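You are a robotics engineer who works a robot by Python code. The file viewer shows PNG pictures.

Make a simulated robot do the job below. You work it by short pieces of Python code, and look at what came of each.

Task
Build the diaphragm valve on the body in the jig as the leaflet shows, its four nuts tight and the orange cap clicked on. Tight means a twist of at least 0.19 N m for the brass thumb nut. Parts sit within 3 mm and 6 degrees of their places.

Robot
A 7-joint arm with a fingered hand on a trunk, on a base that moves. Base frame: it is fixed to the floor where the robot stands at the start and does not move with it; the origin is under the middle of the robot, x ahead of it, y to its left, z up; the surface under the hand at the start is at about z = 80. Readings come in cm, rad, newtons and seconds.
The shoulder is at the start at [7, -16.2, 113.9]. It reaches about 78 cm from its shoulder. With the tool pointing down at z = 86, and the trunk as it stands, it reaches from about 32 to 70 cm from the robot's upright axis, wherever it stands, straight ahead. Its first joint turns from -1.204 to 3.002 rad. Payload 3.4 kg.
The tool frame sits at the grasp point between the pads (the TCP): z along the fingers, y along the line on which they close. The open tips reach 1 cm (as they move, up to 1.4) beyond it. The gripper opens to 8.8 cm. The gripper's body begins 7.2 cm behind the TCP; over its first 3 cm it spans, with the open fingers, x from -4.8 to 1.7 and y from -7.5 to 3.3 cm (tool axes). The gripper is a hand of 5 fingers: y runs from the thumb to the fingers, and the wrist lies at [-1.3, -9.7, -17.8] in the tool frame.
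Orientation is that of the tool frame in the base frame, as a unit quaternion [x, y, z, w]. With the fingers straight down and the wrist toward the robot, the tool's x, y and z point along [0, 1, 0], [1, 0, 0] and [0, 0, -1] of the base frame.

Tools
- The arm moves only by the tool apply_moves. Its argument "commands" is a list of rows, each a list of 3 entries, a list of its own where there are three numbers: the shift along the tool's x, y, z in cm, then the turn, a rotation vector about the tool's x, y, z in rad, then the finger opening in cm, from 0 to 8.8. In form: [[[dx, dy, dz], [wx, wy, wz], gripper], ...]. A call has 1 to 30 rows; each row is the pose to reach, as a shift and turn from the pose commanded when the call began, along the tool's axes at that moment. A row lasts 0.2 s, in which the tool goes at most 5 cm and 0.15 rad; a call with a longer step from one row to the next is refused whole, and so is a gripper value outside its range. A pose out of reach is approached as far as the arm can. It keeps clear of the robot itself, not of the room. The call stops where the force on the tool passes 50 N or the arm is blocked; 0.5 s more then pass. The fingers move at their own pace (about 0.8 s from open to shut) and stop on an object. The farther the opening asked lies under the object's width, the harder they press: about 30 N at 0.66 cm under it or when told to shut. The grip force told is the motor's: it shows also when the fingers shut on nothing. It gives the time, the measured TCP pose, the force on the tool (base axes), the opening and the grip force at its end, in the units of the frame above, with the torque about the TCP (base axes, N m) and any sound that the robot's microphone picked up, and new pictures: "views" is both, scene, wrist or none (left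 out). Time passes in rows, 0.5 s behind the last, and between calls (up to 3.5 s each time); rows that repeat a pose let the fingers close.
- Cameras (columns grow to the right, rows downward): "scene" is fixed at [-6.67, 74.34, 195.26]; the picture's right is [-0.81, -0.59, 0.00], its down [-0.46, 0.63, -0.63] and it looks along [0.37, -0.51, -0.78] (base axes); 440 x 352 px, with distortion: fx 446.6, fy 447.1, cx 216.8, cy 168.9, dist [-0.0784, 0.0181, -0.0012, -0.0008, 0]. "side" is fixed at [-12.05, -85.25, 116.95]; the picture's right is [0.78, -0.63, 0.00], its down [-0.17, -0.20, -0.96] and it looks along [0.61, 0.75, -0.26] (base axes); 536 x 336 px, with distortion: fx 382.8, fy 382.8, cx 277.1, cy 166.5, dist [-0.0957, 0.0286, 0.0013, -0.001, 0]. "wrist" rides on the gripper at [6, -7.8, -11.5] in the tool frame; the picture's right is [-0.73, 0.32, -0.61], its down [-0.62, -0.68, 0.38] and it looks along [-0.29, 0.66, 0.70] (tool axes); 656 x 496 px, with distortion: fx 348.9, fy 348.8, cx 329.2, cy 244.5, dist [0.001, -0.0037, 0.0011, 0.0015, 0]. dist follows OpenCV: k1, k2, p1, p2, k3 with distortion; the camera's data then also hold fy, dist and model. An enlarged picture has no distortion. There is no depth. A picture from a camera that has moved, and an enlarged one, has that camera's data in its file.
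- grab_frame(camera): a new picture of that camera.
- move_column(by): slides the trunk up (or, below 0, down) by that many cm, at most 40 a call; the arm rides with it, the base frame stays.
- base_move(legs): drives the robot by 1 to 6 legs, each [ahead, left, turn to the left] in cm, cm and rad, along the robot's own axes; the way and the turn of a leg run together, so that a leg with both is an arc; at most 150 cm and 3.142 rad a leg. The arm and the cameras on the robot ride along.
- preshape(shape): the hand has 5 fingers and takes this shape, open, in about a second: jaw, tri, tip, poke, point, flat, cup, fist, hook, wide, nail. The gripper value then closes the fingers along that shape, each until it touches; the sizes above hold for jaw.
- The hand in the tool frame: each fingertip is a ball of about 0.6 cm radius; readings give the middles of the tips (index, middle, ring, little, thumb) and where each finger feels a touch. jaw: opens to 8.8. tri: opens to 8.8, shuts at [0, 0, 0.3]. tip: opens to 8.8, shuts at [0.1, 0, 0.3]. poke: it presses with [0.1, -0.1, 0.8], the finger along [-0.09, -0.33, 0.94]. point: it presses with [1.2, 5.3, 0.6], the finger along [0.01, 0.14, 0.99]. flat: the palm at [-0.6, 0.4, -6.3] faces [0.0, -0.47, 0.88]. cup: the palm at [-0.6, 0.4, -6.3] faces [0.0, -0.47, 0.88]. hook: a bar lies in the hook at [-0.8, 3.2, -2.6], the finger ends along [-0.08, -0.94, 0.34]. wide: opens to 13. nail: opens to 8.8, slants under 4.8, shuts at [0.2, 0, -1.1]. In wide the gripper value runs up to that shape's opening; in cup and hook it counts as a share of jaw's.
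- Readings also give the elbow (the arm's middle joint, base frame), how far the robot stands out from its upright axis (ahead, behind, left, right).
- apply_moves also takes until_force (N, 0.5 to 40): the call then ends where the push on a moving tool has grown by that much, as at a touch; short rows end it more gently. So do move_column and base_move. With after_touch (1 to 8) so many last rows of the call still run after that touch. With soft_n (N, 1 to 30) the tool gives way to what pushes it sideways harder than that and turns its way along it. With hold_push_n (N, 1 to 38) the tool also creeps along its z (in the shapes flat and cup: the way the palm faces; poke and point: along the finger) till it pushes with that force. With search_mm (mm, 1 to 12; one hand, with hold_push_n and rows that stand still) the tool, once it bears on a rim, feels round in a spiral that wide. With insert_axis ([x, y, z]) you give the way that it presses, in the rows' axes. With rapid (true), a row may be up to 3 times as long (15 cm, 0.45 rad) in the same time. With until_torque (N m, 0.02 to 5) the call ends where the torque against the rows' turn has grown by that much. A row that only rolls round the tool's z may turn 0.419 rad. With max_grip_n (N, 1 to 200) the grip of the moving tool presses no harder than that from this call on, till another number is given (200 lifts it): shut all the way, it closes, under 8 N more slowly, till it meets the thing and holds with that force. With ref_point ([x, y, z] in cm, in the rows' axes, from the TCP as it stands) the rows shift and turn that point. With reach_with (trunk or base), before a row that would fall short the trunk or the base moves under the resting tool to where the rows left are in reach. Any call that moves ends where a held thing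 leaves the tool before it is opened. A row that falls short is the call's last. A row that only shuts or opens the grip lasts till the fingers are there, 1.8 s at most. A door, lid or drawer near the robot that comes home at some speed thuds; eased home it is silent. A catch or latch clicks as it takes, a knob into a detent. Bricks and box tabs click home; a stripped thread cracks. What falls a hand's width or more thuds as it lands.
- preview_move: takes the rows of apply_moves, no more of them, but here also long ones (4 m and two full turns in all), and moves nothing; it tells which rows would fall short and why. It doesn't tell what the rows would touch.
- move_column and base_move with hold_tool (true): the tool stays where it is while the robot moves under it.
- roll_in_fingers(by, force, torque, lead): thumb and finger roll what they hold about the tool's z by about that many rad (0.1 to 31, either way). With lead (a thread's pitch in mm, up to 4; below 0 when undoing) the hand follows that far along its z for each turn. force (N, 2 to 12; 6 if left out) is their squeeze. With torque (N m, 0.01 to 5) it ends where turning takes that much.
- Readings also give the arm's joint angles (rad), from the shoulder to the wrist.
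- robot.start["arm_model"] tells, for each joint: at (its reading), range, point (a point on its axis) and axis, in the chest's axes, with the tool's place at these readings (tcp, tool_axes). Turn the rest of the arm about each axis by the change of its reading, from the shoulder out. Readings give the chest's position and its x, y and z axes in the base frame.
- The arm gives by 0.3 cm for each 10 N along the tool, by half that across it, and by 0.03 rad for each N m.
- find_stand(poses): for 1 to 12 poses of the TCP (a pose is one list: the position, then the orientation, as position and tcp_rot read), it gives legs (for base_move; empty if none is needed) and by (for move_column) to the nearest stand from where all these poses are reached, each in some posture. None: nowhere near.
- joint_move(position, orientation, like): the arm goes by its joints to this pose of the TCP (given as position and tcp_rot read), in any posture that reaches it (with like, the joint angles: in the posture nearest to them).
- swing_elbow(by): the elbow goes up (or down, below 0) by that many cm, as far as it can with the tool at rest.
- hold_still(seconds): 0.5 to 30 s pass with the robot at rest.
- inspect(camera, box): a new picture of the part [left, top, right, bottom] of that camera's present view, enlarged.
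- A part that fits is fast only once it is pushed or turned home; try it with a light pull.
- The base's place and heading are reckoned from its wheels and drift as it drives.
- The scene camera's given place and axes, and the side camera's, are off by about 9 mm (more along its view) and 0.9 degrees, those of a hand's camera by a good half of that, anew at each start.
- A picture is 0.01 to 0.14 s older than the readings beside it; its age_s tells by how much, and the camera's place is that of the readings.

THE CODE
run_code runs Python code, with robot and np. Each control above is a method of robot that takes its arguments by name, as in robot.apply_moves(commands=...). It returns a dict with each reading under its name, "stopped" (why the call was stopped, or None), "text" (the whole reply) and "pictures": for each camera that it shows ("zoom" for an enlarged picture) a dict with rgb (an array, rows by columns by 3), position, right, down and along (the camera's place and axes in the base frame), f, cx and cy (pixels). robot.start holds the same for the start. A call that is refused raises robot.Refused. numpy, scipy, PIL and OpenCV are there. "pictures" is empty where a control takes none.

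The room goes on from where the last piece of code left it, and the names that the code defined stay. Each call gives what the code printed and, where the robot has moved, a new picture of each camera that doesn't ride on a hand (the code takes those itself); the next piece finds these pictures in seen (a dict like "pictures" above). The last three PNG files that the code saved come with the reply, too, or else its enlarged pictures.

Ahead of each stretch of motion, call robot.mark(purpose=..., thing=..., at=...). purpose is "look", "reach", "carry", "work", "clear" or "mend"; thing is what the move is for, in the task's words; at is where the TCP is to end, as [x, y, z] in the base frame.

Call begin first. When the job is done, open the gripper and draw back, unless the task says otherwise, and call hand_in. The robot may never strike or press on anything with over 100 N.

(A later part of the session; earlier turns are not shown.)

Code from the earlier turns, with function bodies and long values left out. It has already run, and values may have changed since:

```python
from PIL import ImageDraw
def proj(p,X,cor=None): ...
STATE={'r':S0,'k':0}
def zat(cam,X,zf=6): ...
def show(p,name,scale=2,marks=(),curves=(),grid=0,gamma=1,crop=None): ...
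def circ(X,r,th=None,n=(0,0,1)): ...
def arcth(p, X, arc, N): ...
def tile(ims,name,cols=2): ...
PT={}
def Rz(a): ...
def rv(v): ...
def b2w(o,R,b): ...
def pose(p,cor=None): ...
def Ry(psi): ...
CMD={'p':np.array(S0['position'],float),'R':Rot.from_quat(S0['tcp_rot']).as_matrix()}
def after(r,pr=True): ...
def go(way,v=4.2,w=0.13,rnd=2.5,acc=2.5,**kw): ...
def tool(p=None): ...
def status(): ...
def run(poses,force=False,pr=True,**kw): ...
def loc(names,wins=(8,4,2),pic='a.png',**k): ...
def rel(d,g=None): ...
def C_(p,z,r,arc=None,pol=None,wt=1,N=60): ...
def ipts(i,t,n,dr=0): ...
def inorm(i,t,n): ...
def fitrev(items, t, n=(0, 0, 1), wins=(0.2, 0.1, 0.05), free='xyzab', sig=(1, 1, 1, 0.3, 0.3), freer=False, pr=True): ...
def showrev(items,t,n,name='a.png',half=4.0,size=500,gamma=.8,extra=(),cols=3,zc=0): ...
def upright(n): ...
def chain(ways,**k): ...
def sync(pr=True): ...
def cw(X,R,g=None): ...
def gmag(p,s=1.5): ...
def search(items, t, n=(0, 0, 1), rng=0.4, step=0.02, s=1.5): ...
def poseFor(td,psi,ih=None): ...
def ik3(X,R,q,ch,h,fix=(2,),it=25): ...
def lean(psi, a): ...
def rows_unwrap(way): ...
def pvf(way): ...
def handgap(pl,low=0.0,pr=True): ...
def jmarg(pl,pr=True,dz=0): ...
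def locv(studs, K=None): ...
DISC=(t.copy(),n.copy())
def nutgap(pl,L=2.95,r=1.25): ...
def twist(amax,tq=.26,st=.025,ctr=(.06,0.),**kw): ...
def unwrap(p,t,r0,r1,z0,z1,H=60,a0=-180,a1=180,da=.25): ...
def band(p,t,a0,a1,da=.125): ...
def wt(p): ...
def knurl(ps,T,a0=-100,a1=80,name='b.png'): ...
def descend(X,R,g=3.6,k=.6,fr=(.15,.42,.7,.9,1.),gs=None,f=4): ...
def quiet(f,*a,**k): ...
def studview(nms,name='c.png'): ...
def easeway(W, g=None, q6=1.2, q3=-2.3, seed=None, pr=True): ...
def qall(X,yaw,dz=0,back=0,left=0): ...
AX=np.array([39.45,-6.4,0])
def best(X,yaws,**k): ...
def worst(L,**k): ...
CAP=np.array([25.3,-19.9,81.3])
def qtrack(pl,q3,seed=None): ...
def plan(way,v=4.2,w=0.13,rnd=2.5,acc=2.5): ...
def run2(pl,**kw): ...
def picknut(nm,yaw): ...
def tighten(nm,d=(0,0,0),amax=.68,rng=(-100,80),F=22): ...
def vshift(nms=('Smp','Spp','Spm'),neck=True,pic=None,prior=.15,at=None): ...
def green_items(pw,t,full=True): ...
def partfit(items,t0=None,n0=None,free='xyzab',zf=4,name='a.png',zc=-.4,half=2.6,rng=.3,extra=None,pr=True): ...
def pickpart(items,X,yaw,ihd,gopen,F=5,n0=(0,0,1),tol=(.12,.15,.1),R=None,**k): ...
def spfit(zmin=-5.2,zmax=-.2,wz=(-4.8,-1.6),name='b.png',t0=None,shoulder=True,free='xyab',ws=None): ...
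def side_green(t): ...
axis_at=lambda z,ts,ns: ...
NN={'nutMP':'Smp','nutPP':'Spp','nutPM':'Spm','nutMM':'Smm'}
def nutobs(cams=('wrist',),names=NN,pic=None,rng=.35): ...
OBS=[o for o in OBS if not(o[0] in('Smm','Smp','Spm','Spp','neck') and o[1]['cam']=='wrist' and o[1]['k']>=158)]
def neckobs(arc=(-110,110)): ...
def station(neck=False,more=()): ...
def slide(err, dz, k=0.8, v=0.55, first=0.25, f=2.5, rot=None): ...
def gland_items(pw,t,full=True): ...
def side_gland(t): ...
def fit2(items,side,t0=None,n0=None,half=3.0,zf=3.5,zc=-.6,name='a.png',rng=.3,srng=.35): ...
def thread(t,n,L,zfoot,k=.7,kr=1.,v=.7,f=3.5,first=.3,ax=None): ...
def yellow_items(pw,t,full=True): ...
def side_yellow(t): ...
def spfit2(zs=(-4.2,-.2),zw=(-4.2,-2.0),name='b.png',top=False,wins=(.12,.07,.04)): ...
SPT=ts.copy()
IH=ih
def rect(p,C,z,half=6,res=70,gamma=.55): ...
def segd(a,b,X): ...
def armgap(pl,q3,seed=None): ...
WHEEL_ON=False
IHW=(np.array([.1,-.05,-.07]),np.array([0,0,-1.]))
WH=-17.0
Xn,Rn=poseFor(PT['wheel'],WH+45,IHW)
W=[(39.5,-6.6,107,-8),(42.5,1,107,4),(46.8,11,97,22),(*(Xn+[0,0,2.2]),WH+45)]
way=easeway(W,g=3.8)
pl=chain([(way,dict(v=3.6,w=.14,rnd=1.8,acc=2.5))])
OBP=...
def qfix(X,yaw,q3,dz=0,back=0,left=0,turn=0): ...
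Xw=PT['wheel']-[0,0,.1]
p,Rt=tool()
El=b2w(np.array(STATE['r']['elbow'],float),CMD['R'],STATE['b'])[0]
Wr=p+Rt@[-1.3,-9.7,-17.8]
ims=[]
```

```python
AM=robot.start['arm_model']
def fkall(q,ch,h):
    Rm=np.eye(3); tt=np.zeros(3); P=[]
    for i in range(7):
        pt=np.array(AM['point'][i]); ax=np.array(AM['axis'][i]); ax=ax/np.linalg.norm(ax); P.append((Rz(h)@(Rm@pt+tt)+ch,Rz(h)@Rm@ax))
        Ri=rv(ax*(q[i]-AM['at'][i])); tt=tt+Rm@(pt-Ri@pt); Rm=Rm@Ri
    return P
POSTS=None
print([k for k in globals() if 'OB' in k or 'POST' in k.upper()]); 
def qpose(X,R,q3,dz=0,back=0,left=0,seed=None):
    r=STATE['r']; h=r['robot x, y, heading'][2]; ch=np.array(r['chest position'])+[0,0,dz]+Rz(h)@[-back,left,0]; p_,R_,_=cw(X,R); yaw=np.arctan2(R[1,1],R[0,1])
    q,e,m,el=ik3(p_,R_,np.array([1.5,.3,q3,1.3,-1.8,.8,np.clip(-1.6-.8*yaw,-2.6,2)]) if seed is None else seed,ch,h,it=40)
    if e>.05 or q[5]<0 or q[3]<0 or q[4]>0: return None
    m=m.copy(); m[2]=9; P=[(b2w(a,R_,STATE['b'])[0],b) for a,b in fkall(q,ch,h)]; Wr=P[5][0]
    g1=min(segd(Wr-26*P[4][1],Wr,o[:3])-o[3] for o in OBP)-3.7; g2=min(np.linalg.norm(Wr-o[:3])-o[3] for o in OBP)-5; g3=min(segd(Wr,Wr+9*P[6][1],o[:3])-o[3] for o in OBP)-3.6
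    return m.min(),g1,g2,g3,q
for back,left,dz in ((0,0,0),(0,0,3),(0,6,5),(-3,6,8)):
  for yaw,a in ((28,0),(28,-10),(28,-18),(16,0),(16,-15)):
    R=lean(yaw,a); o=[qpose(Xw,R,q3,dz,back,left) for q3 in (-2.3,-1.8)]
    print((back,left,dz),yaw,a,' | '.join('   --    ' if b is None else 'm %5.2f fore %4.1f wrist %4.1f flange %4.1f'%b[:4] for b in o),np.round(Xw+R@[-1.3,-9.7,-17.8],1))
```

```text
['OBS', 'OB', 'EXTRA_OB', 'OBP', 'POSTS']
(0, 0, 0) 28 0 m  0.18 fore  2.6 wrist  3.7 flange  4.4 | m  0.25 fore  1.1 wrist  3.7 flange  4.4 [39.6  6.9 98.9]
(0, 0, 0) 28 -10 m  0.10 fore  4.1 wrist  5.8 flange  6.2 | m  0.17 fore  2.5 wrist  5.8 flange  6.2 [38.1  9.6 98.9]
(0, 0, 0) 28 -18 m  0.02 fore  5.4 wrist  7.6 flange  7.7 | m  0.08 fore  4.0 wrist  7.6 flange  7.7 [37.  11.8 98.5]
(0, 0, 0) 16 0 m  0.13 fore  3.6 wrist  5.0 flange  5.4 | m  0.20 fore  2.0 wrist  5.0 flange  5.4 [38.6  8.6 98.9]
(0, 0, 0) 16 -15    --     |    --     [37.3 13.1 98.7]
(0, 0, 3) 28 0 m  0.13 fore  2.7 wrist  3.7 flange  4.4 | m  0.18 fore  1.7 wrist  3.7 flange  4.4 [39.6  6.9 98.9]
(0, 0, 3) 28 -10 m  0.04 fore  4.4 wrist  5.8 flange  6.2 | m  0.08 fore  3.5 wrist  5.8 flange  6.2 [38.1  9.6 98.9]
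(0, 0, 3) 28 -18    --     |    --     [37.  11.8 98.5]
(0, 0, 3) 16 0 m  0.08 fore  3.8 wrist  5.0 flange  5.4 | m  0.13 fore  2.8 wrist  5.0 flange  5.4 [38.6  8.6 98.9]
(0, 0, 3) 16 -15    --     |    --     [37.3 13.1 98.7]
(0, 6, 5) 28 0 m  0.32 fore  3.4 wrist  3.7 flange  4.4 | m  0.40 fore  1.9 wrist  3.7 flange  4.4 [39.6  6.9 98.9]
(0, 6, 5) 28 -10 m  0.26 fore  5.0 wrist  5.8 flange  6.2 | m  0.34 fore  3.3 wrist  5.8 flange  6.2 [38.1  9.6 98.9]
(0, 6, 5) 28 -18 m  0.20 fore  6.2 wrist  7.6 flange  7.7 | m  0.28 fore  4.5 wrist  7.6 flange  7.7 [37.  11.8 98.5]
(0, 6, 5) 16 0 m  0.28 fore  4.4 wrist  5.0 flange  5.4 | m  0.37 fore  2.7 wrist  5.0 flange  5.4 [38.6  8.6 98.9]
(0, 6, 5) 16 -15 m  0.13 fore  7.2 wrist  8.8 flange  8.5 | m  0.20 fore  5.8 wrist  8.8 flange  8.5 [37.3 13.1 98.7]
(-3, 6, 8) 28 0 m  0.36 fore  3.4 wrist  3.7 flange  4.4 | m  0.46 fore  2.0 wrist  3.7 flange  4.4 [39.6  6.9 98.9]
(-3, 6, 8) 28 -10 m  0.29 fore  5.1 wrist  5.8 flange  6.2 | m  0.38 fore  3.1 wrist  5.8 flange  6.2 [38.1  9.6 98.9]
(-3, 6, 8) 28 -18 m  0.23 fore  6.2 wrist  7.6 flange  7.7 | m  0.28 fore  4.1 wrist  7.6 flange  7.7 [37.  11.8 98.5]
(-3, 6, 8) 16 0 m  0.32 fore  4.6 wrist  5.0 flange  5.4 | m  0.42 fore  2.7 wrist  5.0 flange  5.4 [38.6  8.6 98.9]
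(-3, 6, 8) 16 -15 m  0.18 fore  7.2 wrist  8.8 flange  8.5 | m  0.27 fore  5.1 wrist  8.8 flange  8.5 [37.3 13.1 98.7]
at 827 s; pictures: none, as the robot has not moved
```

```python
def gapnow(dz=0):
    r=STATE['r']; q=np.array(r['joint angles']); P=[(b2w(a,CMD['R'],STATE['b'])[0]+[0,0,dz],b) for a,b in fkall(q,np.array(r['chest position']),r['robot x, y, heading'][2])]; Wr=P[5][0]
    print('fore %.1f wrist %.1f flange %.1f'%(min(segd(Wr-26*P[4][1],Wr,o[:3])-o[3] for o in OBP)-3.7,min(np.linalg.norm(Wr-o[:3])-o[3] for o in OBP)-5,min(segd(Wr,Wr+9*P[6][1],o[:3])-o[3] for o in OBP)-3.6),'wrist',np.round(Wr,1))
robot.mark(purpose='reach',thing='black handwheel',at=[float(v) for v in cw(Xn,Rn)[0]])
way[-1]=cw(Xn+[0,0,2.8],Rn,3.8)
pl=chain([(way,dict(v=3.4,w=.14,rnd=1.8,acc=3))])
r=run2(pl); gapnow(); gapnow(-2.8)
quiet(loc,['wheel'],pic=None,pol=None,wins=(14,6,3,2)); p,Rt=status(); print('wheel in tool',Rt.T@(PT['wheel']-p))
pw=zat('wrist',PT['wheel'],1.8); show(pw,'a.png',1.4,gamma=.55); show(zat('side',np.array([38,0,98.]),3),'b.png',1.5,gamma=.6); show(zat('scene',np.array([40,4,92.]),3),'c.png',1.8,gamma=.6)
```

```text
t 830.8 stop None pos [47.49, 11.95, 83.95] dcmd [-0.001 -0.    -0.01 ] drot(mrad) [ 3.4 -2.1 -5.2] F [0.0, 1.3, 0.0] M [0.0, 0.01, -0.03] g 3.86 0.0
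  q [1.346, -0.11, -1.721, 0.768, -2.077, 0.792, -2.388] tips [[0.69, 2.5, 0.32], [-0.72, 2.48, 0.24], [-2.05, -0.56, -4.64], [-3.0, -0.67, -5.18], [-0.06, -2.6, 0.18]] {"joints allow a turn about the tool's z of": [0.524, -0.175]}
fore 2.7 wrist 5.3 flange 5.8 wrist [ 39.6   7.  101.8]
fore 0.5 wrist 3.7 flange 4.5 wrist [39.6  7.  99. ]
wheel X=[47.411 12.584 81.23 ] r=0.547 rms=0.20 n=77 d [-0.137  0.018  0.   ]
station [-0.    -0.     0.     0.079 -0.01   0.054]
true [47.751 12.554 83.858] true-cmd [ 0.101  0.053 -0.103] rot [ 1.9  0.6 -4.4] true-read [ 0.102  0.053 -0.092]
wheel in tool [ 0.102 -0.174  2.627]
at 831 s; pictures: scene, side, a.png, b.png, c.png
```

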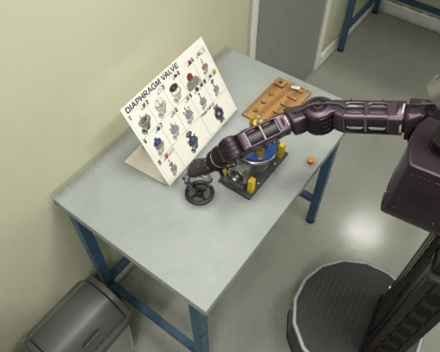

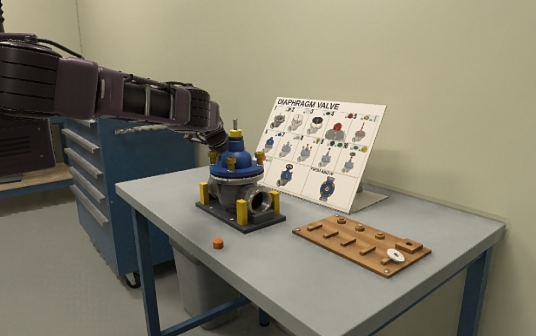

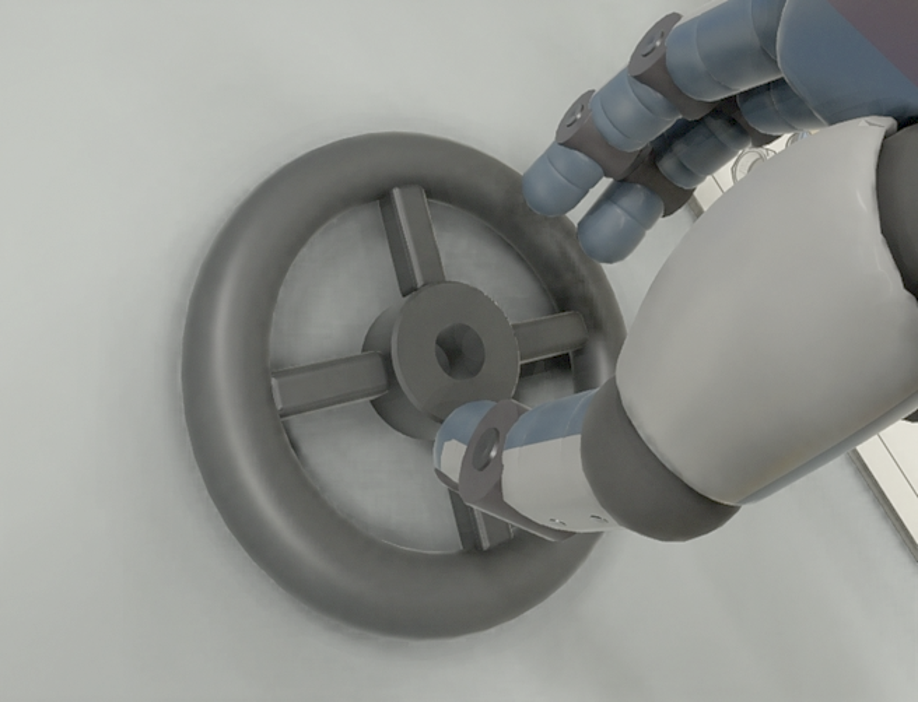

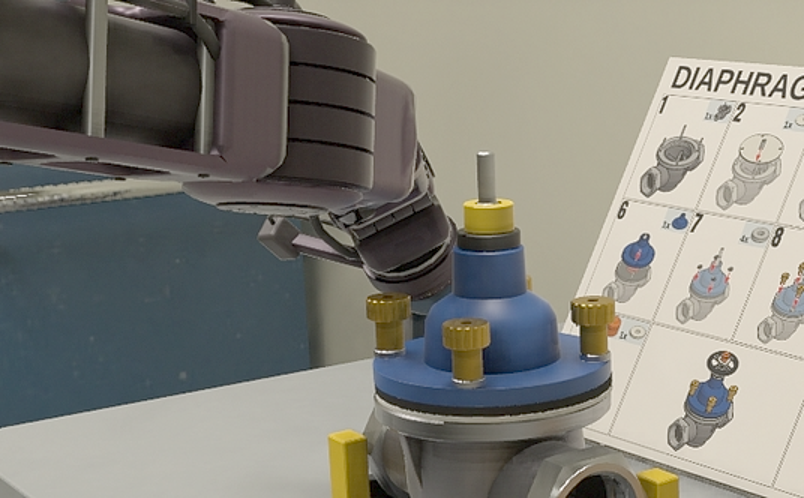

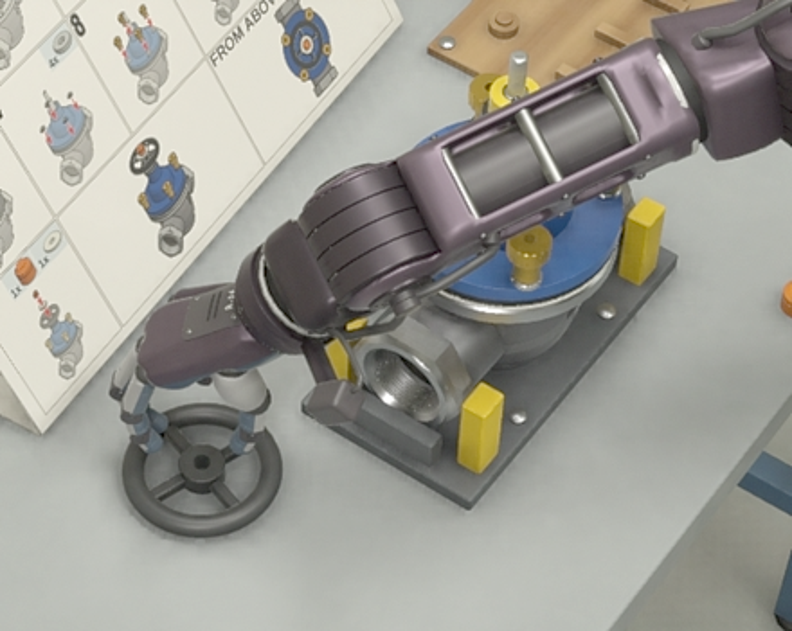

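```python
r=after(robot.swing_elbow(by=3.5)); sync(); gapnow(); gapnow(-2.8)
quiet(loc,['wheel'],pic=None,pol=None,wins=(14,6,3,2)); p,Rt=status(); print('wheel in tool',Rt.T@(PT['wheel']-p))
def spokes(pp,t,n=(0,0,1),h0=-17,dz=-.33,hw=.27,rng=8,rr=(1.7,3.2),use=(0,1,2,3)):
    # heading of the spokes from the edges of their flat tops
    n=np.array(n,float); U=upright(n).T; gx,gy=gmag(pp,1.2); H,W=gx.shape[:2]; hs=np.arange(h0-rng,h0+rng,.1); s=np.linspace(*rr,25); out=[]
    for k in use:
        sc=[]
        for h_ in hs:
            a=np.radians(h_+90*k); e1=U@[np.cos(a),np.sin(a),0]; e2=U@[-np.sin(a),np.cos(a),0]; v=0
            for w_,z_ in ((hw,dz),(-hw,dz)):
                X=t+n*z_+s[:,None]*e1+w_*e2; uv=proj(pp,X); nr=proj(pp,X+.01*e2)-uv; tg=uv[-1]-uv[0]; tg/=np.linalg.norm(tg); nr=np.array([tg[1],-tg[0]])
                ix=np.clip(np.round(uv[:,0]).astype(int),0,W-1); iy=np.clip(np.round(uv[:,1]).astype(int),0,H-1); v+=np.sqrt(np.linalg.norm(gx[iy,ix]*nr[0]+gy[iy,ix]*nr[1],axis=-1)).mean()
            sc.append(v)
        out.append(round(hs[int(np.argmax(sc))],1))
    return out
pw=zat('wrist',PT['wheel'],1.8)
I=[rect(pw,PT['wheel'],z,half=5,res=75) for z in (80.9,)]; I.append(rect(zat('scene',PT['wheel'],8),PT['wheel'],80.9,half=5,res=75))
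for im in I:
    d=ImageDraw.Draw(im); c=375
    for k in range(4):
        a=np.radians(-17+90*k)
        for w_ in (-.27,.27):
            P=[(r_*np.cos(a)-w_*np.sin(a),r_*np.sin(a)+w_*np.cos(a)) for r_ in np.linspace(1.5,3.6,15)]
            for x,y in P: d.ellipse([c-y*75-1,c-x*75-1,c-y*75+1,c-x*75+1],fill=(255,255,0))
tile(I,'a.png',2); print(spokes(pw,PT['wheel']))
```

```text
t 831.7 stop None pos [47.66, 12.04, 84.04] dcmd [0.169 0.09  0.08 ] drot(mrad) [ 5.1 -3.1 -5.2] F [0.2, 0.2, 0.4] M [-0.02, -0.02, 0.01] g 3.86 0.1
  q [1.454, -0.15, -2.028, 0.756, -1.819, 0.661, -2.318] tips [[0.69, 2.5, 0.32], [-0.72, 2.48, 0.24], [-2.05, -0.56, -4.64], [-3.0, -0.67, -5.18], [-0.06, -2.6, 0.18]] 
sync [-0.004 -0.021 -0.061] [-0.3  1.6 -0.3] 0.013 13
fore 3.4 wrist 5.4 flange 5.9 wrist [ 39.7   7.1 101.7]
fore 1.7 wrist 3.8 flange 4.6 wrist [39.7  7.1 98.9]
wheel X=[47.506 12.557 81.23 ] r=0.548 rms=0.10 n=80 d [-0.041 -0.01   0.   ]
station [ 0.    -0.     0.     0.025  0.01   0.016]
true [47.845 12.618 83.819] true-cmd [ 0.196  0.137 -0.081] rot [ 4.3 -3.3 -5.4] true-read [ 0.024  0.025 -0.221]
wheel in tool [ 0.087 -0.295  2.588]
[np.float64(-15.5), np.float64(-18.1), np.float64(-14.9), np.float64(-16.1)]
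at 832 s; pictures: scene, side, a.png
```

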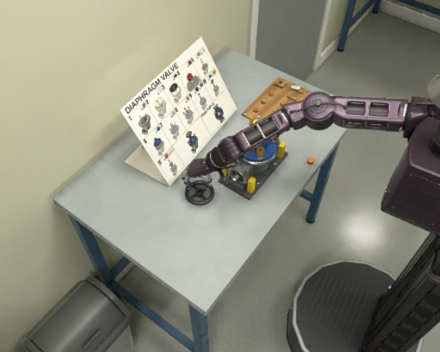

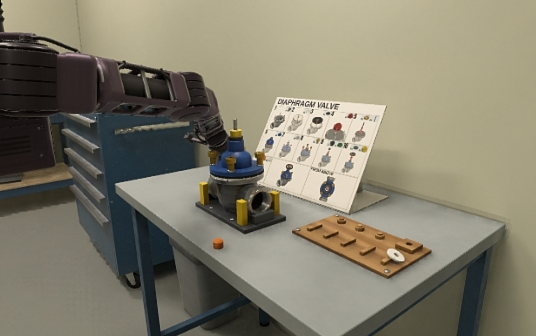

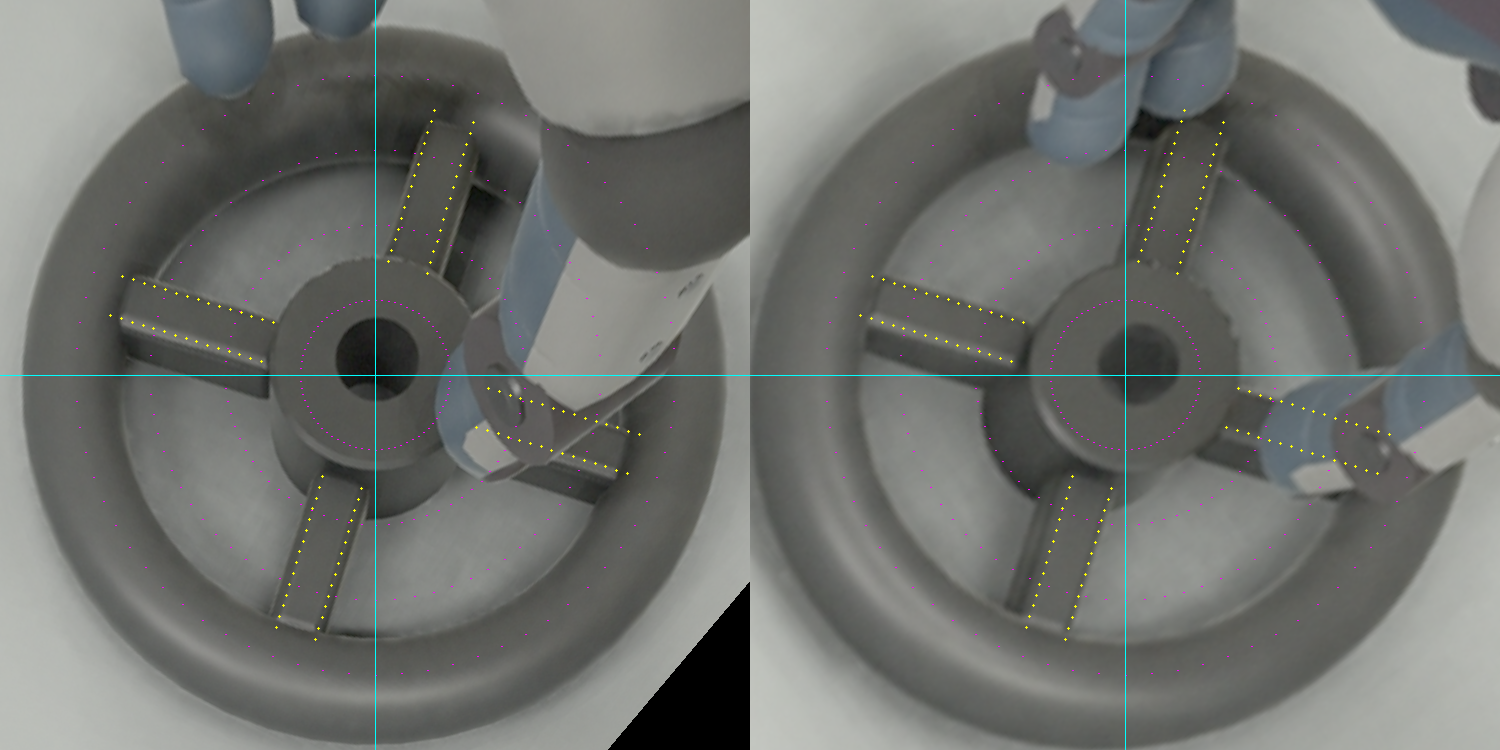

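```python
WH=-16.3; Xn,Rn=poseFor(PT['wheel'],WH+45,IHW)
def wheel_items(pw,t,full=True):
    it=[C_(pw,0,.547,N=70)]
    if full: it+=[C_(pw,-.06,1.405,arc=[(-70,25)],N=30,wt=.7),C_(pw,0,1.35,arc=[(-150,-90)],N=20,wt=.5)]
    return it
r=descend(Xn+[0,0,.95],Rn,g=3.7,k=.5,fr=(.25,.6,.88,1.),f=3.5); gapnow(-.95)
quiet(loc,['wheel'],pic=None,pol=None,wins=(14,6,3,2)); p,Rt=status(); d=Rt.T@(PT['wheel']-p)-IHW[0]; print('d',d)
assert np.hypot(*d[:2])<.3
r=descend(Xn,Rn,g=3.7,k=.85,fr=(.15,.4,.65,.88,1.),f=3.5); gapnow()
quiet(loc,['wheel'],pic=None,pol=None,wins=(14,6,3,2)); p,Rt=status(); d=Rt.T@(PT['wheel']-p)-IHW[0]; print('d',d)
pw=zat('wrist',PT['wheel'],1.8); show(pw,'a.png',1.4,gamma=.55); show(zat('scene',PT['wheel'],8),'b.png',1.8,gamma=.55); show(zat('side',np.array([38,0,98.]),4),'c.png',1.3,gamma=.6)
```

```text
t 833.0 stop None pos [47.36, 11.91, 82.19] dcmd [-0.019  0.025  0.08 ] drot(mrad) [-2.1 -3.4  1.3] F [-0.6, -0.2, -0.4] M [0.01, 0.03, 0.04] g 3.78 0.0
  q [1.379, -0.145, -1.932, 0.73, -1.927, 0.677, -2.354] tips [[0.67, 2.37, 0.33], [-0.72, 2.48, 0.24], [-2.05, -0.56, -4.64], [-3.0, -0.67, -5.18], [-0.06, -2.6, 0.18]] {"joints allow a turn about the tool's z of": [0.524, -0.175]}
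fore 1.6 wrist 3.9 flange 4.5 wrist [39.4  7.1 99. ]
wheel X=[47.486 12.507 81.23 ] r=0.547 rms=0.10 n=80 d [-0.062 -0.06   0.   ]
station [ 0.    -0.     0.     0.035  0.054  0.023]
true [47.462 12.564 82.066] true-cmd [-0.082  0.124 -0.045] rot [-2.4 -3.7 -0.9] true-read [-0.063  0.099 -0.124]
d [-0.134  0.124  0.906]
t 834.8 stop stopped in row 5: the force on the tool changed by as much as was asked; the commanded pose now lies on the row's line, as far along as the tool got pos [47.6, 11.88, 81.46] dcmd [ 0.073  0.034 -0.1  ] drot(mrad) [ 1.4 -5.5  1.3] F [-1.0, 0.0, 2.8] M [0.04, -0.07, 0.02] g 3.7 0.0
  q [1.316, -0.145, -1.803, 0.681, -2.018, 0.703, -2.424] tips [[0.67, 2.37, 0.33], [-0.62, 2.4, 0.37], [-2.05, -0.56, -4.64], [-3.0, -0.67, -5.18], [-0.06, -2.6, 0.18]] {'touch': [None, [-0.81, 3.66, 0.16], None, None, None], "joints allow a turn about the tool's z of": [0.524, -0.175], 'stopped in row 5': "the force on the tool changed by as much as was asked; the commanded pose now lies on the row's line, as far along as the tool got"}
sync [ 0.025 -0.018 -0.15 ] [-0.3  0.2  0. ] 0.014 13
fore 1.3 wrist 3.8 flange 4.5 wrist [39.7  6.8 99.2]
wheel X=[47.521 12.574 81.23 ] r=0.545 rms=0.12 n=80 d [-0.026  0.006  0.   ]
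station [-0.    -0.    -0.     0.013 -0.005  0.011]
true [47.743 12.417 81.277] true-cmd [ 0.025  0.032 -0.134] rot [-1.  -5.3  1.6] true-read [-0.023 -0.02  -0.183]
d [ 0.127 -0.05   0.115]
at 835 s; pictures: scene, side, a.png, b.png, c.png
```

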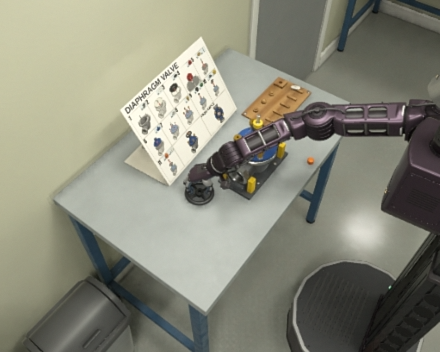

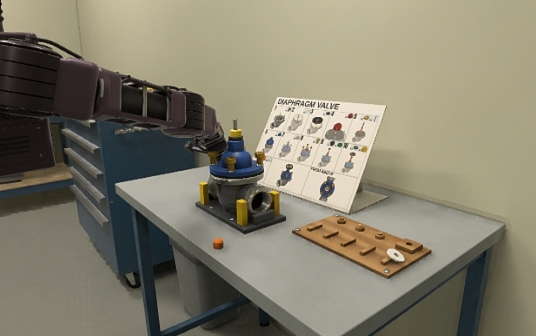

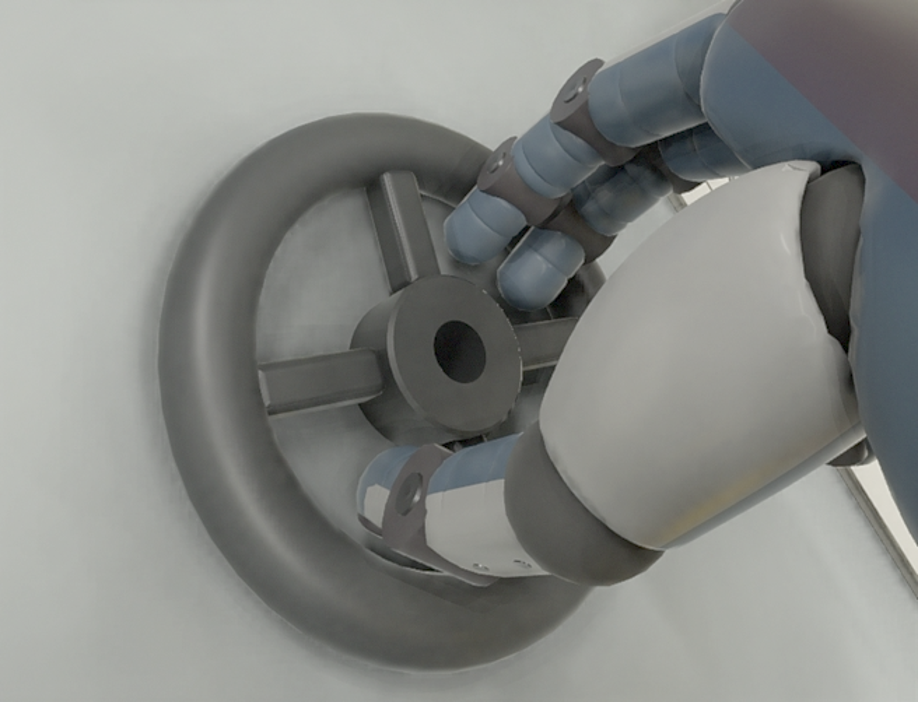

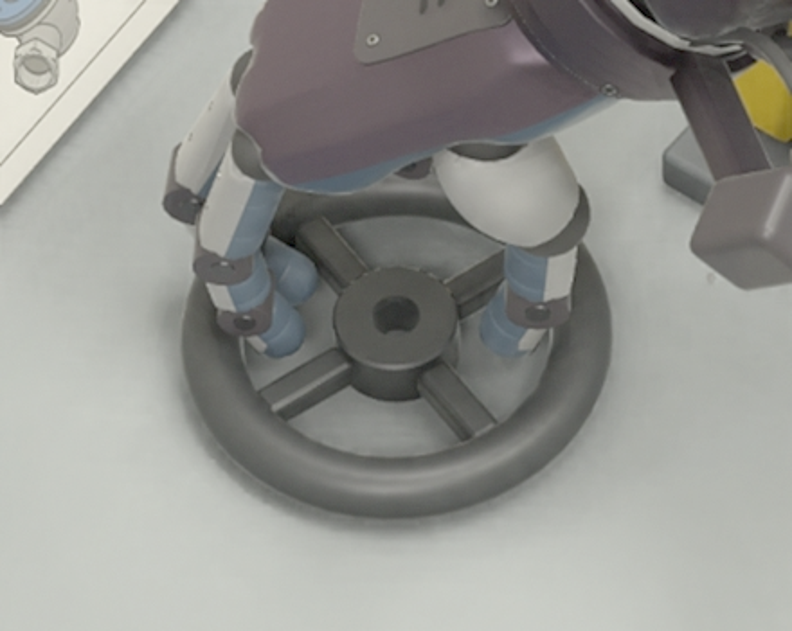

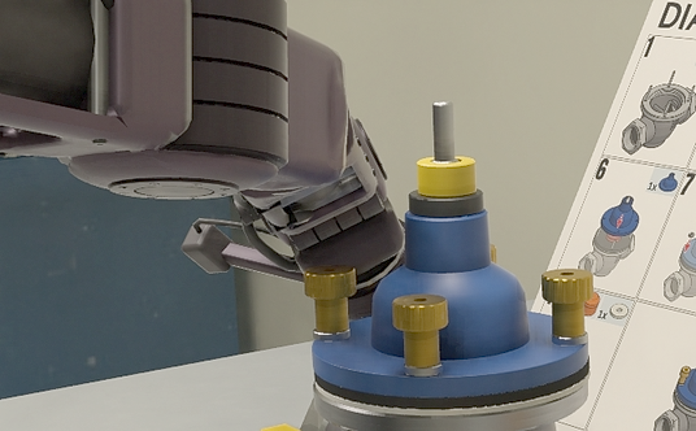

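```python
c1=rel([.08,-.03,0],3.15); c2=rel([.1,-.05,.25],3.1)
r=run([c1,c1,((c1[0]+c2[0])/2,c2[1],3.1),c2],until_force=4.5)
if r['stopped']: sync()
quiet(loc,['wheel'],pic=None,pol=None,wins=(14,6,3,2)); p,Rt=status(); d=Rt.T@(PT['wheel']-p); print('wheel in tool',d)
assert d[2]<-.05 and abs(d[0]-.1)<.25
c=(CMD['p'].copy(),CMD['R'],0.0); r=run([c,c,c],max_grip_n=9)
t,n,ih=partfit(wheel_items,t0=PT['wheel'],n0=(0,0,1),half=5.5,zf=1.8,zc=0,free='xy')
show(zat('scene',PT['wheel'],8),'b.png',1.8,gamma=.55)
```

```text
t 836.1 stop None pos [47.43, 11.98, 81.16] dcmd [-0.03   0.087 -0.001] drot(mrad) [-0.1 -4.6  1.2] F [-0.7, -1.4, 2.7] M [0.05, -0.04, -0.05] g 3.15 0.1
  q [1.283, -0.154, -1.733, 0.656, -2.072, 0.721, -2.456] tips [[0.68, 2.09, 0.32], [-0.7, 2.07, 0.24], [-2.03, -0.6, -4.85], [-3.0, -0.67, -5.18], [-0.06, -2.26, 0.17]] {'touch': [[1.06, 1.85, 0.35], [-0.67, 3.71, -0.09], None, None, None], "joints allow a turn about the tool's z of": [0.524, -0.175]}
wheel X=[47.509 12.745 81.23 ] r=0.541 rms=0.11 n=80 d [-0.037  0.177  0.   ]
station [-0.    -0.    -0.     0.012 -0.153  0.023]
true [47.633 12.424 81.011] true-cmd [ 0.003 -0.013 -0.15 ] rot [ 0.2 -3.2 -0.9] true-read [ 0.035 -0.1   -0.149]
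wheel in tool [ 0.168 -0.005 -0.22 ]
t 837.6 stop None pos [47.53, 11.88, 81.21] dcmd [ 0.07  -0.013  0.049] drot(mrad) [-0.1 -4.6  1.2] F [0.0, -0.1, 0.4] M [0.0, -0.03, 0.0] g 2.57 6.4
  q [1.283, -0.154, -1.733, 0.654, -2.07, 0.721, -2.456] tips [[0.73, 1.94, 0.48], [-0.71, 1.68, 0.3], [-2.05, -0.58, -5.19], [-3.02, -0.71, -5.65], [0.02, -1.95, 0.21]] {'mean force': [0.31, -0.29, 0.9], 'touch': [[1.14, 1.71, 0.4], [-0.97, 1.43, 0.29], None, None, [0.16, -1.49, 0.17]], "joints allow a turn about the tool's z of": [0.524, -0.175]}
rev [47.554 12.698 81.23 ] tilt deg [0. 0.] wrc70/70:0.04 wrc26/30:0.20 wrc14/20:0.62 
in hand [ 0.135 -0.023 -0.165] [-0.001  0.003 -1.   ]
at 838 s; pictures: scene, side, a.png, b.png
```

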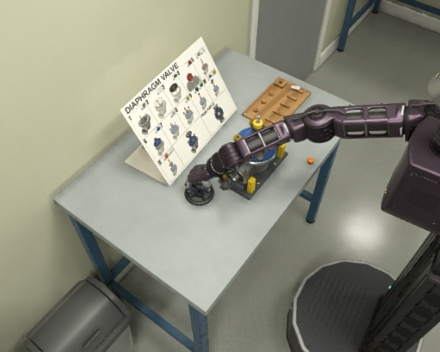

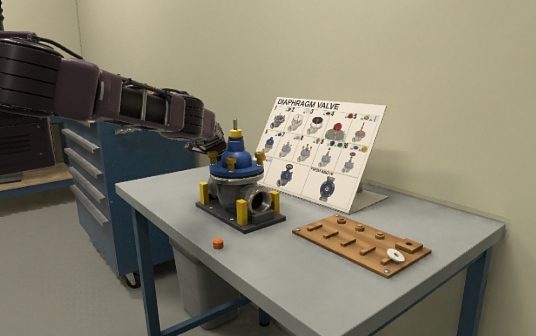

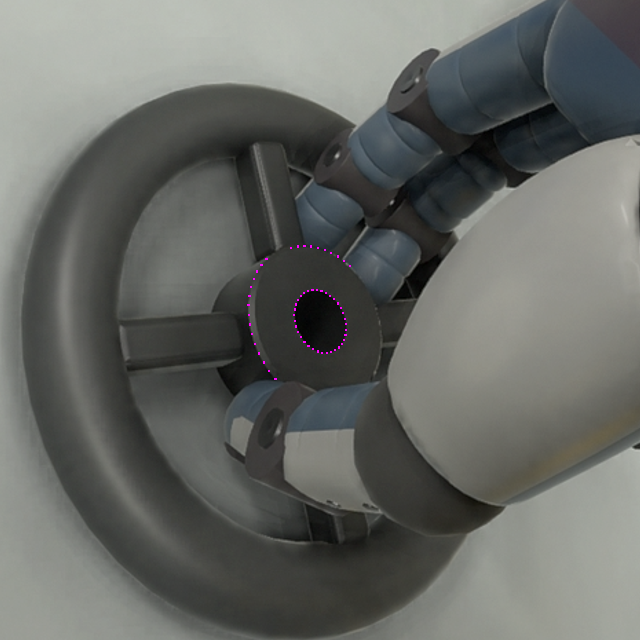

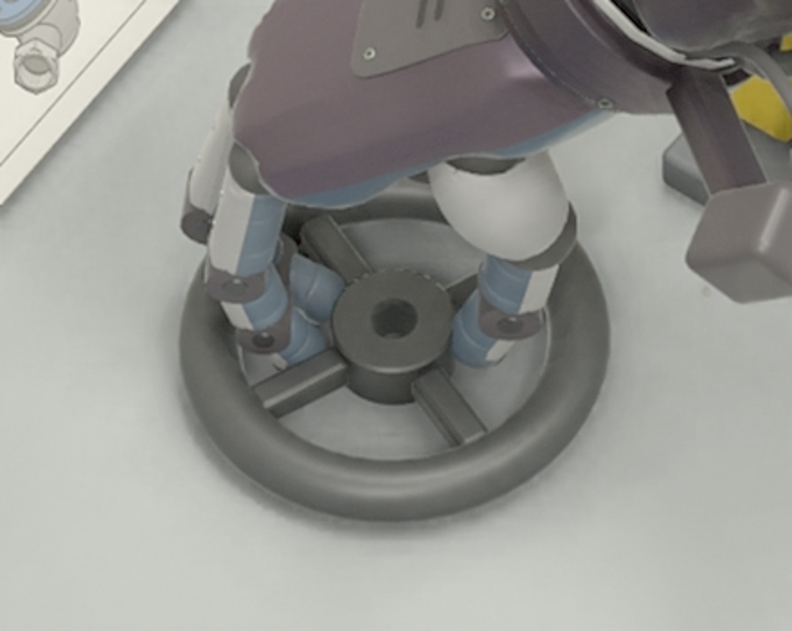

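```python
OBS=[o for o in OBS if not(o[0]=='wheel' and o[1]['k']>=STATE['k']-1)]
_ipts0,_inorm0=ipts,inorm
def T_(p,z,R,r,arc,sgn=1,N=60,wt=1): return dict(k='t',p=p,z=z,R=R,r=r,arc=arc,sgn=sgn,N=N,wt=wt,pol=None)
def _tor(i,t,n,dr=0):
    p=i['p']; X=t+n*i['z']; th=i.setdefault('th',None)
    if th is None: th=i['th']=arcth(p,X,i['arc'],i['N'])
    C=circ(X,i['R'],th,n); rad_=(C-X)/i['R']; tg=np.cross(n,rad_); v=C-pose(p)[0]; u=np.cross(tg,v); u/=np.linalg.norm(u,axis=1)[:,None]
    u*=np.sign((u*rad_).sum(1))[:,None]*i['sgn']; return C+(i['r']+dr)*u,u
def ipts(i,t,n,dr=0): return _tor(i,t,n,dr)[0] if i['k']=='t' else _ipts0(i,t,n,dr)
def inorm(i,t,n):
    if i['k']!='t': return _inorm0(i,t,n)
    X,u=_tor(i,t,n); uv=proj(i['p'],X); d=proj(i['p'],X+.01*u)-uv; return uv,d/np.linalg.norm(d,axis=1)[:,None]
pw=zat('wrist',PT['wheel'],1.5); pc=zat('scene',PT['wheel'],8)
it=[C_(pw,0,.547,N=60),T_(pw,-.68,4.1,.65,[(-130,50)],N=90),T_(pw,-.68,4.1,.65,[(-110,30)],sgn=-1,N=70),T_(pc,-.68,4.1,.65,[(-100,100)],N=70),T_(pc,-.68,4.1,.65,[(-80,80)],sgn=-1,N=70),C_(pc,0,.547)]
t,n=fitrev(it,t,wins=(.15,.08,.04),free='xy',freer=True); showrev(it,t,n,half=5.6,size=760,gamma=.55)
```

```text
rev [47.553 12.691 81.23 ] tilt deg [0. 0.] wrc60/60:0.14 wrt90/90:0.17 wrt61/70:0.23 sct68/70:0.26 sct53/70:0.41 scc48/60:0.29 ('r', array([0.545, 0.685, 0.652, 0.672, 0.673, 0.538]))
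at 838 s; pictures: a.png
```

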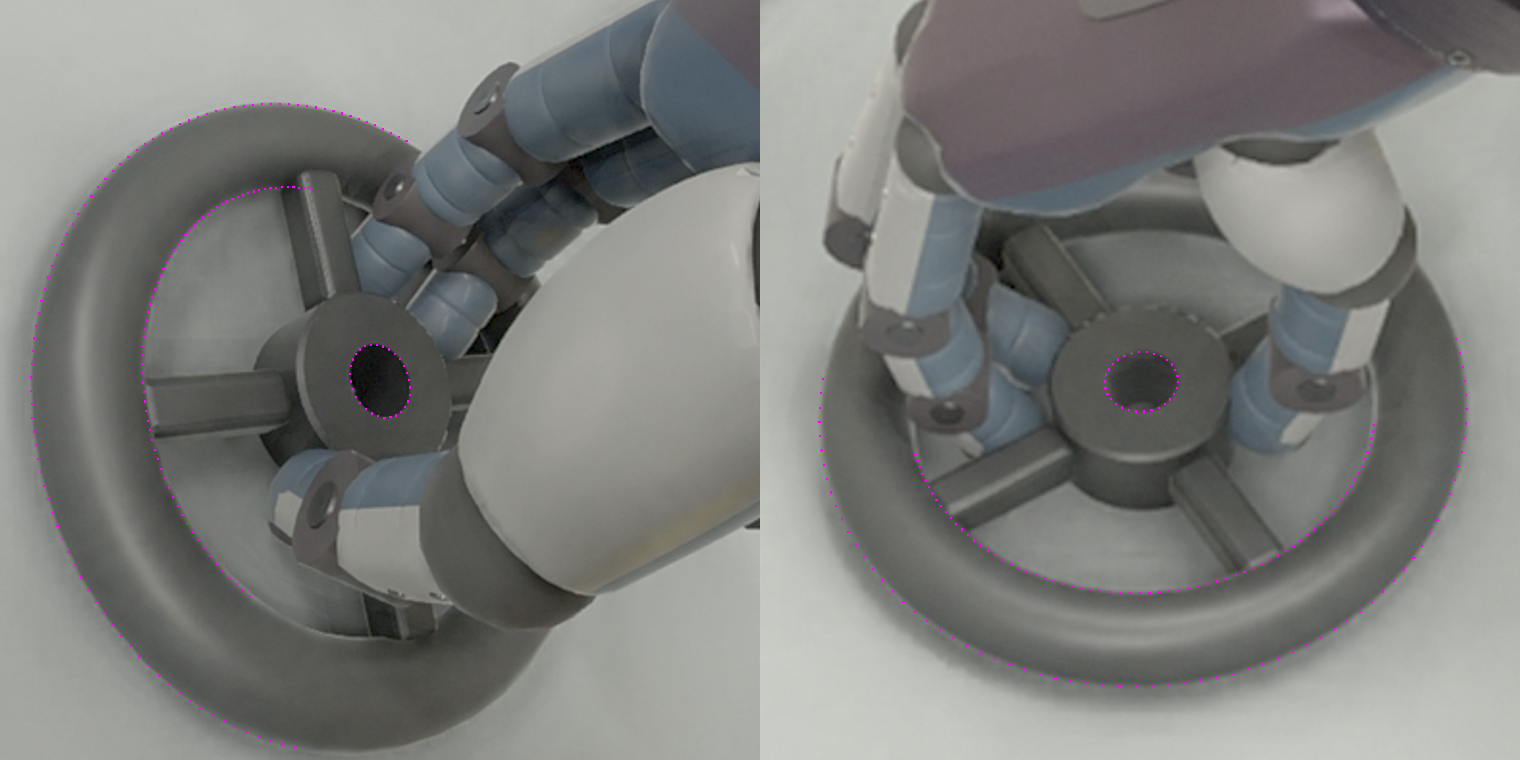

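```python
def wheel_items(pw,t,full=True):
    it=[C_(pw,0,.546,N=70,wt=1.5)]
    if full: it+=[T_(pw,-.68,4.1,.685,[(-130,50)],N=90),T_(pw,-.68,4.1,.652,[(-100,25)],sgn=-1,N=60,wt=.7),C_(pw,-.06,1.405,arc=[(-70,25)],N=30,wt=.7)]
    return it
def wheelfit(t0=None,n0=None,name='a.png',side=False):
    p,Rt=tool(); t=p+Rt@IH[0] if t0 is None else np.array(t0,float); n=Rt@IH[1] if n0 is None else np.array(n0,float)
    pw=zat('wrist',t,1.5); it=wheel_items(pw,t,False); t=search(it,t,n,rng=.3); t,n=fitrev(it,t,n,wins=(.1,.05),free='xy',pr=False)
    it=wheel_items(pw,t)
    if side: ps=zat('side',t-[0,0,.6],7); it+=[T_(ps,-.68,4.1,.675,[(-100,100)],N=70),C_(ps,0,.546,N=30)]
    t,n=fitrev(it,t,n,wins=(.3,.15,.08,.04)); showrev(it,t,n,name,half=5.6,size=760,gamma=.55)
    ih=(Rt.T@(t-p),Rt.T@n); yaw=np.degrees(np.arctan2(Rt[1,1],Rt[0,1])); hs=spokes(pw,t,n,h0=yaw-45,dz=-.3,use=(1,2)); print('in hand',ih[0],ih[1],'yaw %.1f'%yaw,'spokes',hs); return t,n,ih,float(np.mean(hs))
IH=ih; t,n,ih,hd=wheelfit(t0=t,n0=(0,0,1)); IH=ih
Xh,Rh=poseFor(SPT+[0,0,1.35+.7],45)
robot.mark(purpose='carry',thing='black handwheel',at=[float(v) for v in cw(Xh,Rh)[0]])
c=(CMD['p']+[0,0,3.0],CMD['R'],0.0)
r=go([c],v=.8,acc=2,max_grip_n=9)
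t,n,ih,hd=wheelfit(); IH=ih
```

```text
rev [47.55  12.698 81.234] tilt deg [ 0.32 -0.01] wrc70/70:0.04 wrt90/90:0.10 wrt58/60:0.29 wrc26/30:0.31 
in hand [ 0.138 -0.026 -0.168] [-0.004  0.007 -1.   ] yaw 28.7 spokes [np.float64(-21.6), np.float64(-22.2)]
t 838.9 stop None pos [47.48, 11.78, 84.11] dcmd [ 0.02  -0.113 -0.051] drot(mrad) [-0.1 -4.6  1.2] F [0.2, -0.2, -0.8] M [0.01, 0.01, -0.01] g 2.59 9.1
  q [1.33, -0.096, -1.681, 0.791, -2.115, 0.81, -2.407] tips [[0.65, 1.92, 0.32], [-0.77, 1.63, 0.32], [-2.12, -0.42, -5.53], [-3.14, -0.54, -5.88], [0.03, -1.79, 0.19]] {'touch': [[0.97, 1.58, 0.29], [-1.02, 1.38, 0.34], None, None, [0.11, -1.47, 0.23]], "joints allow a turn about the tool's z of": [0.698, -0.175]}
rev [47.545 12.447 84.218] tilt deg [ 1.13 -0.46] wrc70/70:0.06 wrt90/90:0.13 wrt59/60:0.55 wrc24/30:0.32 
in hand [ 0.116 -0.013 -0.189] [-0.018  0.015 -1.   ] yaw 28.7 spokes [np.float64(-22.3), np.float64(-23.2)]
at 839 s; pictures: scene, side, a.png
```

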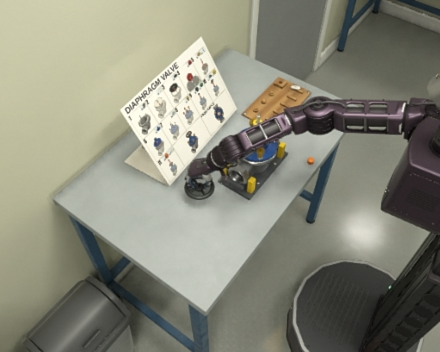

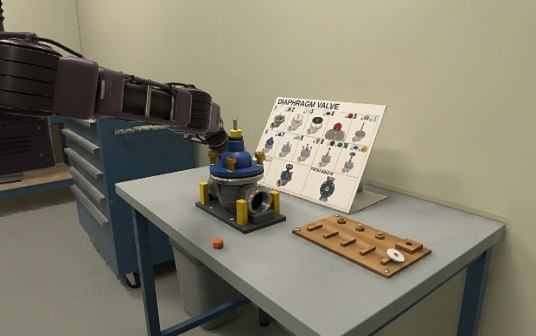

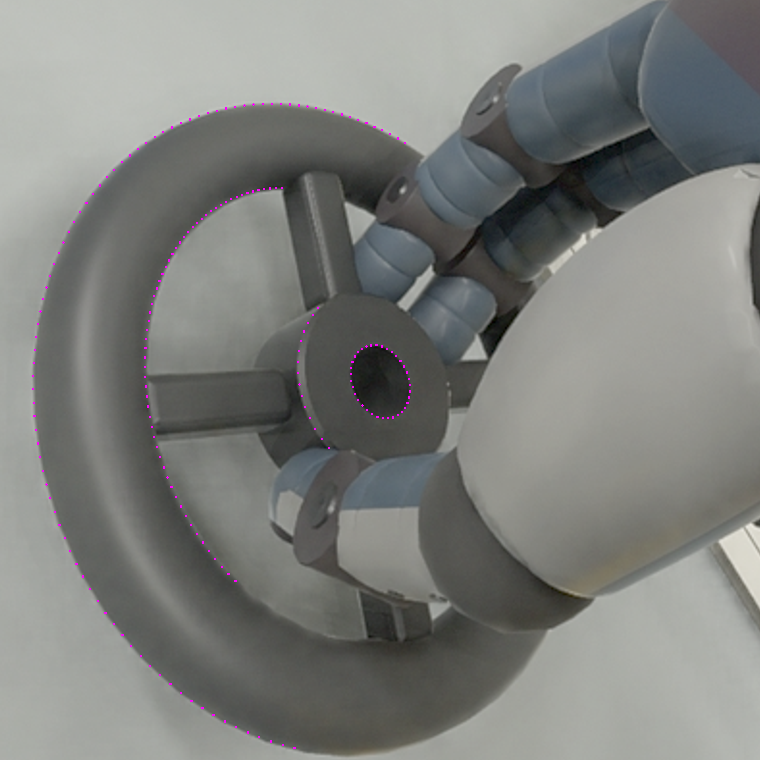

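```python
for yaw in (51,-39):
    for z in (106.3,102.7):
        o=[qpose(np.r_[SPT[:2],z],Ry(yaw),q3) for q3 in (-2.4,-2.1,-1.8,-1.5)]; print(yaw,z,' | '.join('--' if b is None else 'm %.2f q6 %.2f q7 %.2f'%(b[0],b[4][5],b[4][6]) for b in o))
Xh,Rh=poseFor(SPT+[0,0,1.35+.7],50.5)
W=[(47.3,12,94,30),(45,6.5,105,38),(41,-3.5,109,48)]
way=easeway(W)+[cw(Xh+[0,0,1.2],Rh),cw(Xh,Rh)]
pl=chain([(way,dict(v=3.0,w=.12,rnd=2.0,acc=3.5))]); print(len(pl)); m=jmarg(pl); print(handgap(pl,low=1.3)); print(nutgap(pl,1.35,4.8)); print(pvf(pl))
print([np.round(b2w(a,b,STATE['b'])[0],1) for a,b,c in pl])
```

```text
51 106.3 m -0.04 q6 0.50 q7 -3.05 | m 0.12 q6 0.71 q7 -2.88 | m 0.17 q6 0.91 q7 -2.83 | m 0.18 q6 1.10 q7 -2.82
51 102.7 m 0.07 q6 0.44 q7 -2.93 | m 0.19 q6 0.66 q7 -2.81 | m 0.21 q6 0.87 q7 -2.79 | m 0.20 q6 1.06 q7 -2.80
-39 106.3 m 0.20 q6 1.21 q7 -1.09 | m -0.08 q6 1.50 q7 -1.06 | m -0.34 q6 1.75 q7 -1.09 | m -0.57 q6 1.99 q7 -1.17
-39 102.7 m 0.22 q6 1.19 q7 -1.00 | m -0.07 q6 1.49 q7 -0.99 | m -0.33 q6 1.75 q7 -1.04 | m -0.56 q6 1.98 q7 -1.14
ease [47.3 12.  94.  30. ] tilt 0.0 q [ 1.82 -0.13 -2.3   0.99 -1.38  0.59 -2.35] 0.0 m 0.27 3
ease [ 45.    6.5 105.   38. ] tilt 0.0 q [ 2.14  0.08 -2.3   1.31 -1.11  0.59 -2.63] 0.0 m 0.27 3
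ease [ 41.   -3.5 109.   48. ] tilt 0.0 q [ 2.3   0.43 -2.3   1.64 -1.02  0.6  -2.95] 0.0 m 0.05 7
16
jm 0.31/2 0.33/2 0.36/2 0.38/2 0.41/2 0.44/6 0.42/6 0.41/6 0.40/6 0.40/6 0.38/7 0.31/7 0.24/7 0.21/7 0.20/7 0.21/7 q [ 1.85  0.71 -1.68  1.78 -1.57  0.98 -2.8 ]
4.2bo 4.4bo 5.5bo 7.0ti 8.3ti 8.5ti 7.9bo 8.0bo 8.8th 6.9th 5.4ti 3.5ti 3.1ti 2.3ti 1.3ti 0.5ti | min (np.float64(0.5465365905598416), 'tips', array([ 39.6,  -6.5, 106.2]))
0.5465365905598416
[15.  14.9 14.8 14.6 14.1 12.7 11.4 10.   8.5  6.   3.2  2.5  3.3  2.5  1.4  0.7]
ok
[array([47.6, 12.4, 85. ]), array([47.5, 12.3, 86.6]), array([47.5, 12.2, 89.1]), array([47.4, 12.1, 92. ]), array([47.1, 11.6, 94.7]), array([46.6, 10.4, 97.3]), array([46.1,  9.1, 99.8]), array([ 45.6,   7.8, 102.3]), array([ 45. ,   6.5, 104.8]), array([ 44. ,   4.1, 106. ]), array([ 43. ,   1.6, 107. ]), array([ 42. ,  -0.9, 108. ]), array([ 41. ,  -3.4, 108.8]), array([ 40.1,  -5.4, 108. ]), array([ 39.7,  -6.4, 107. ]), array([ 39.6,  -6.5, 106.2])]
at 839 s; pictures: scene, side
```

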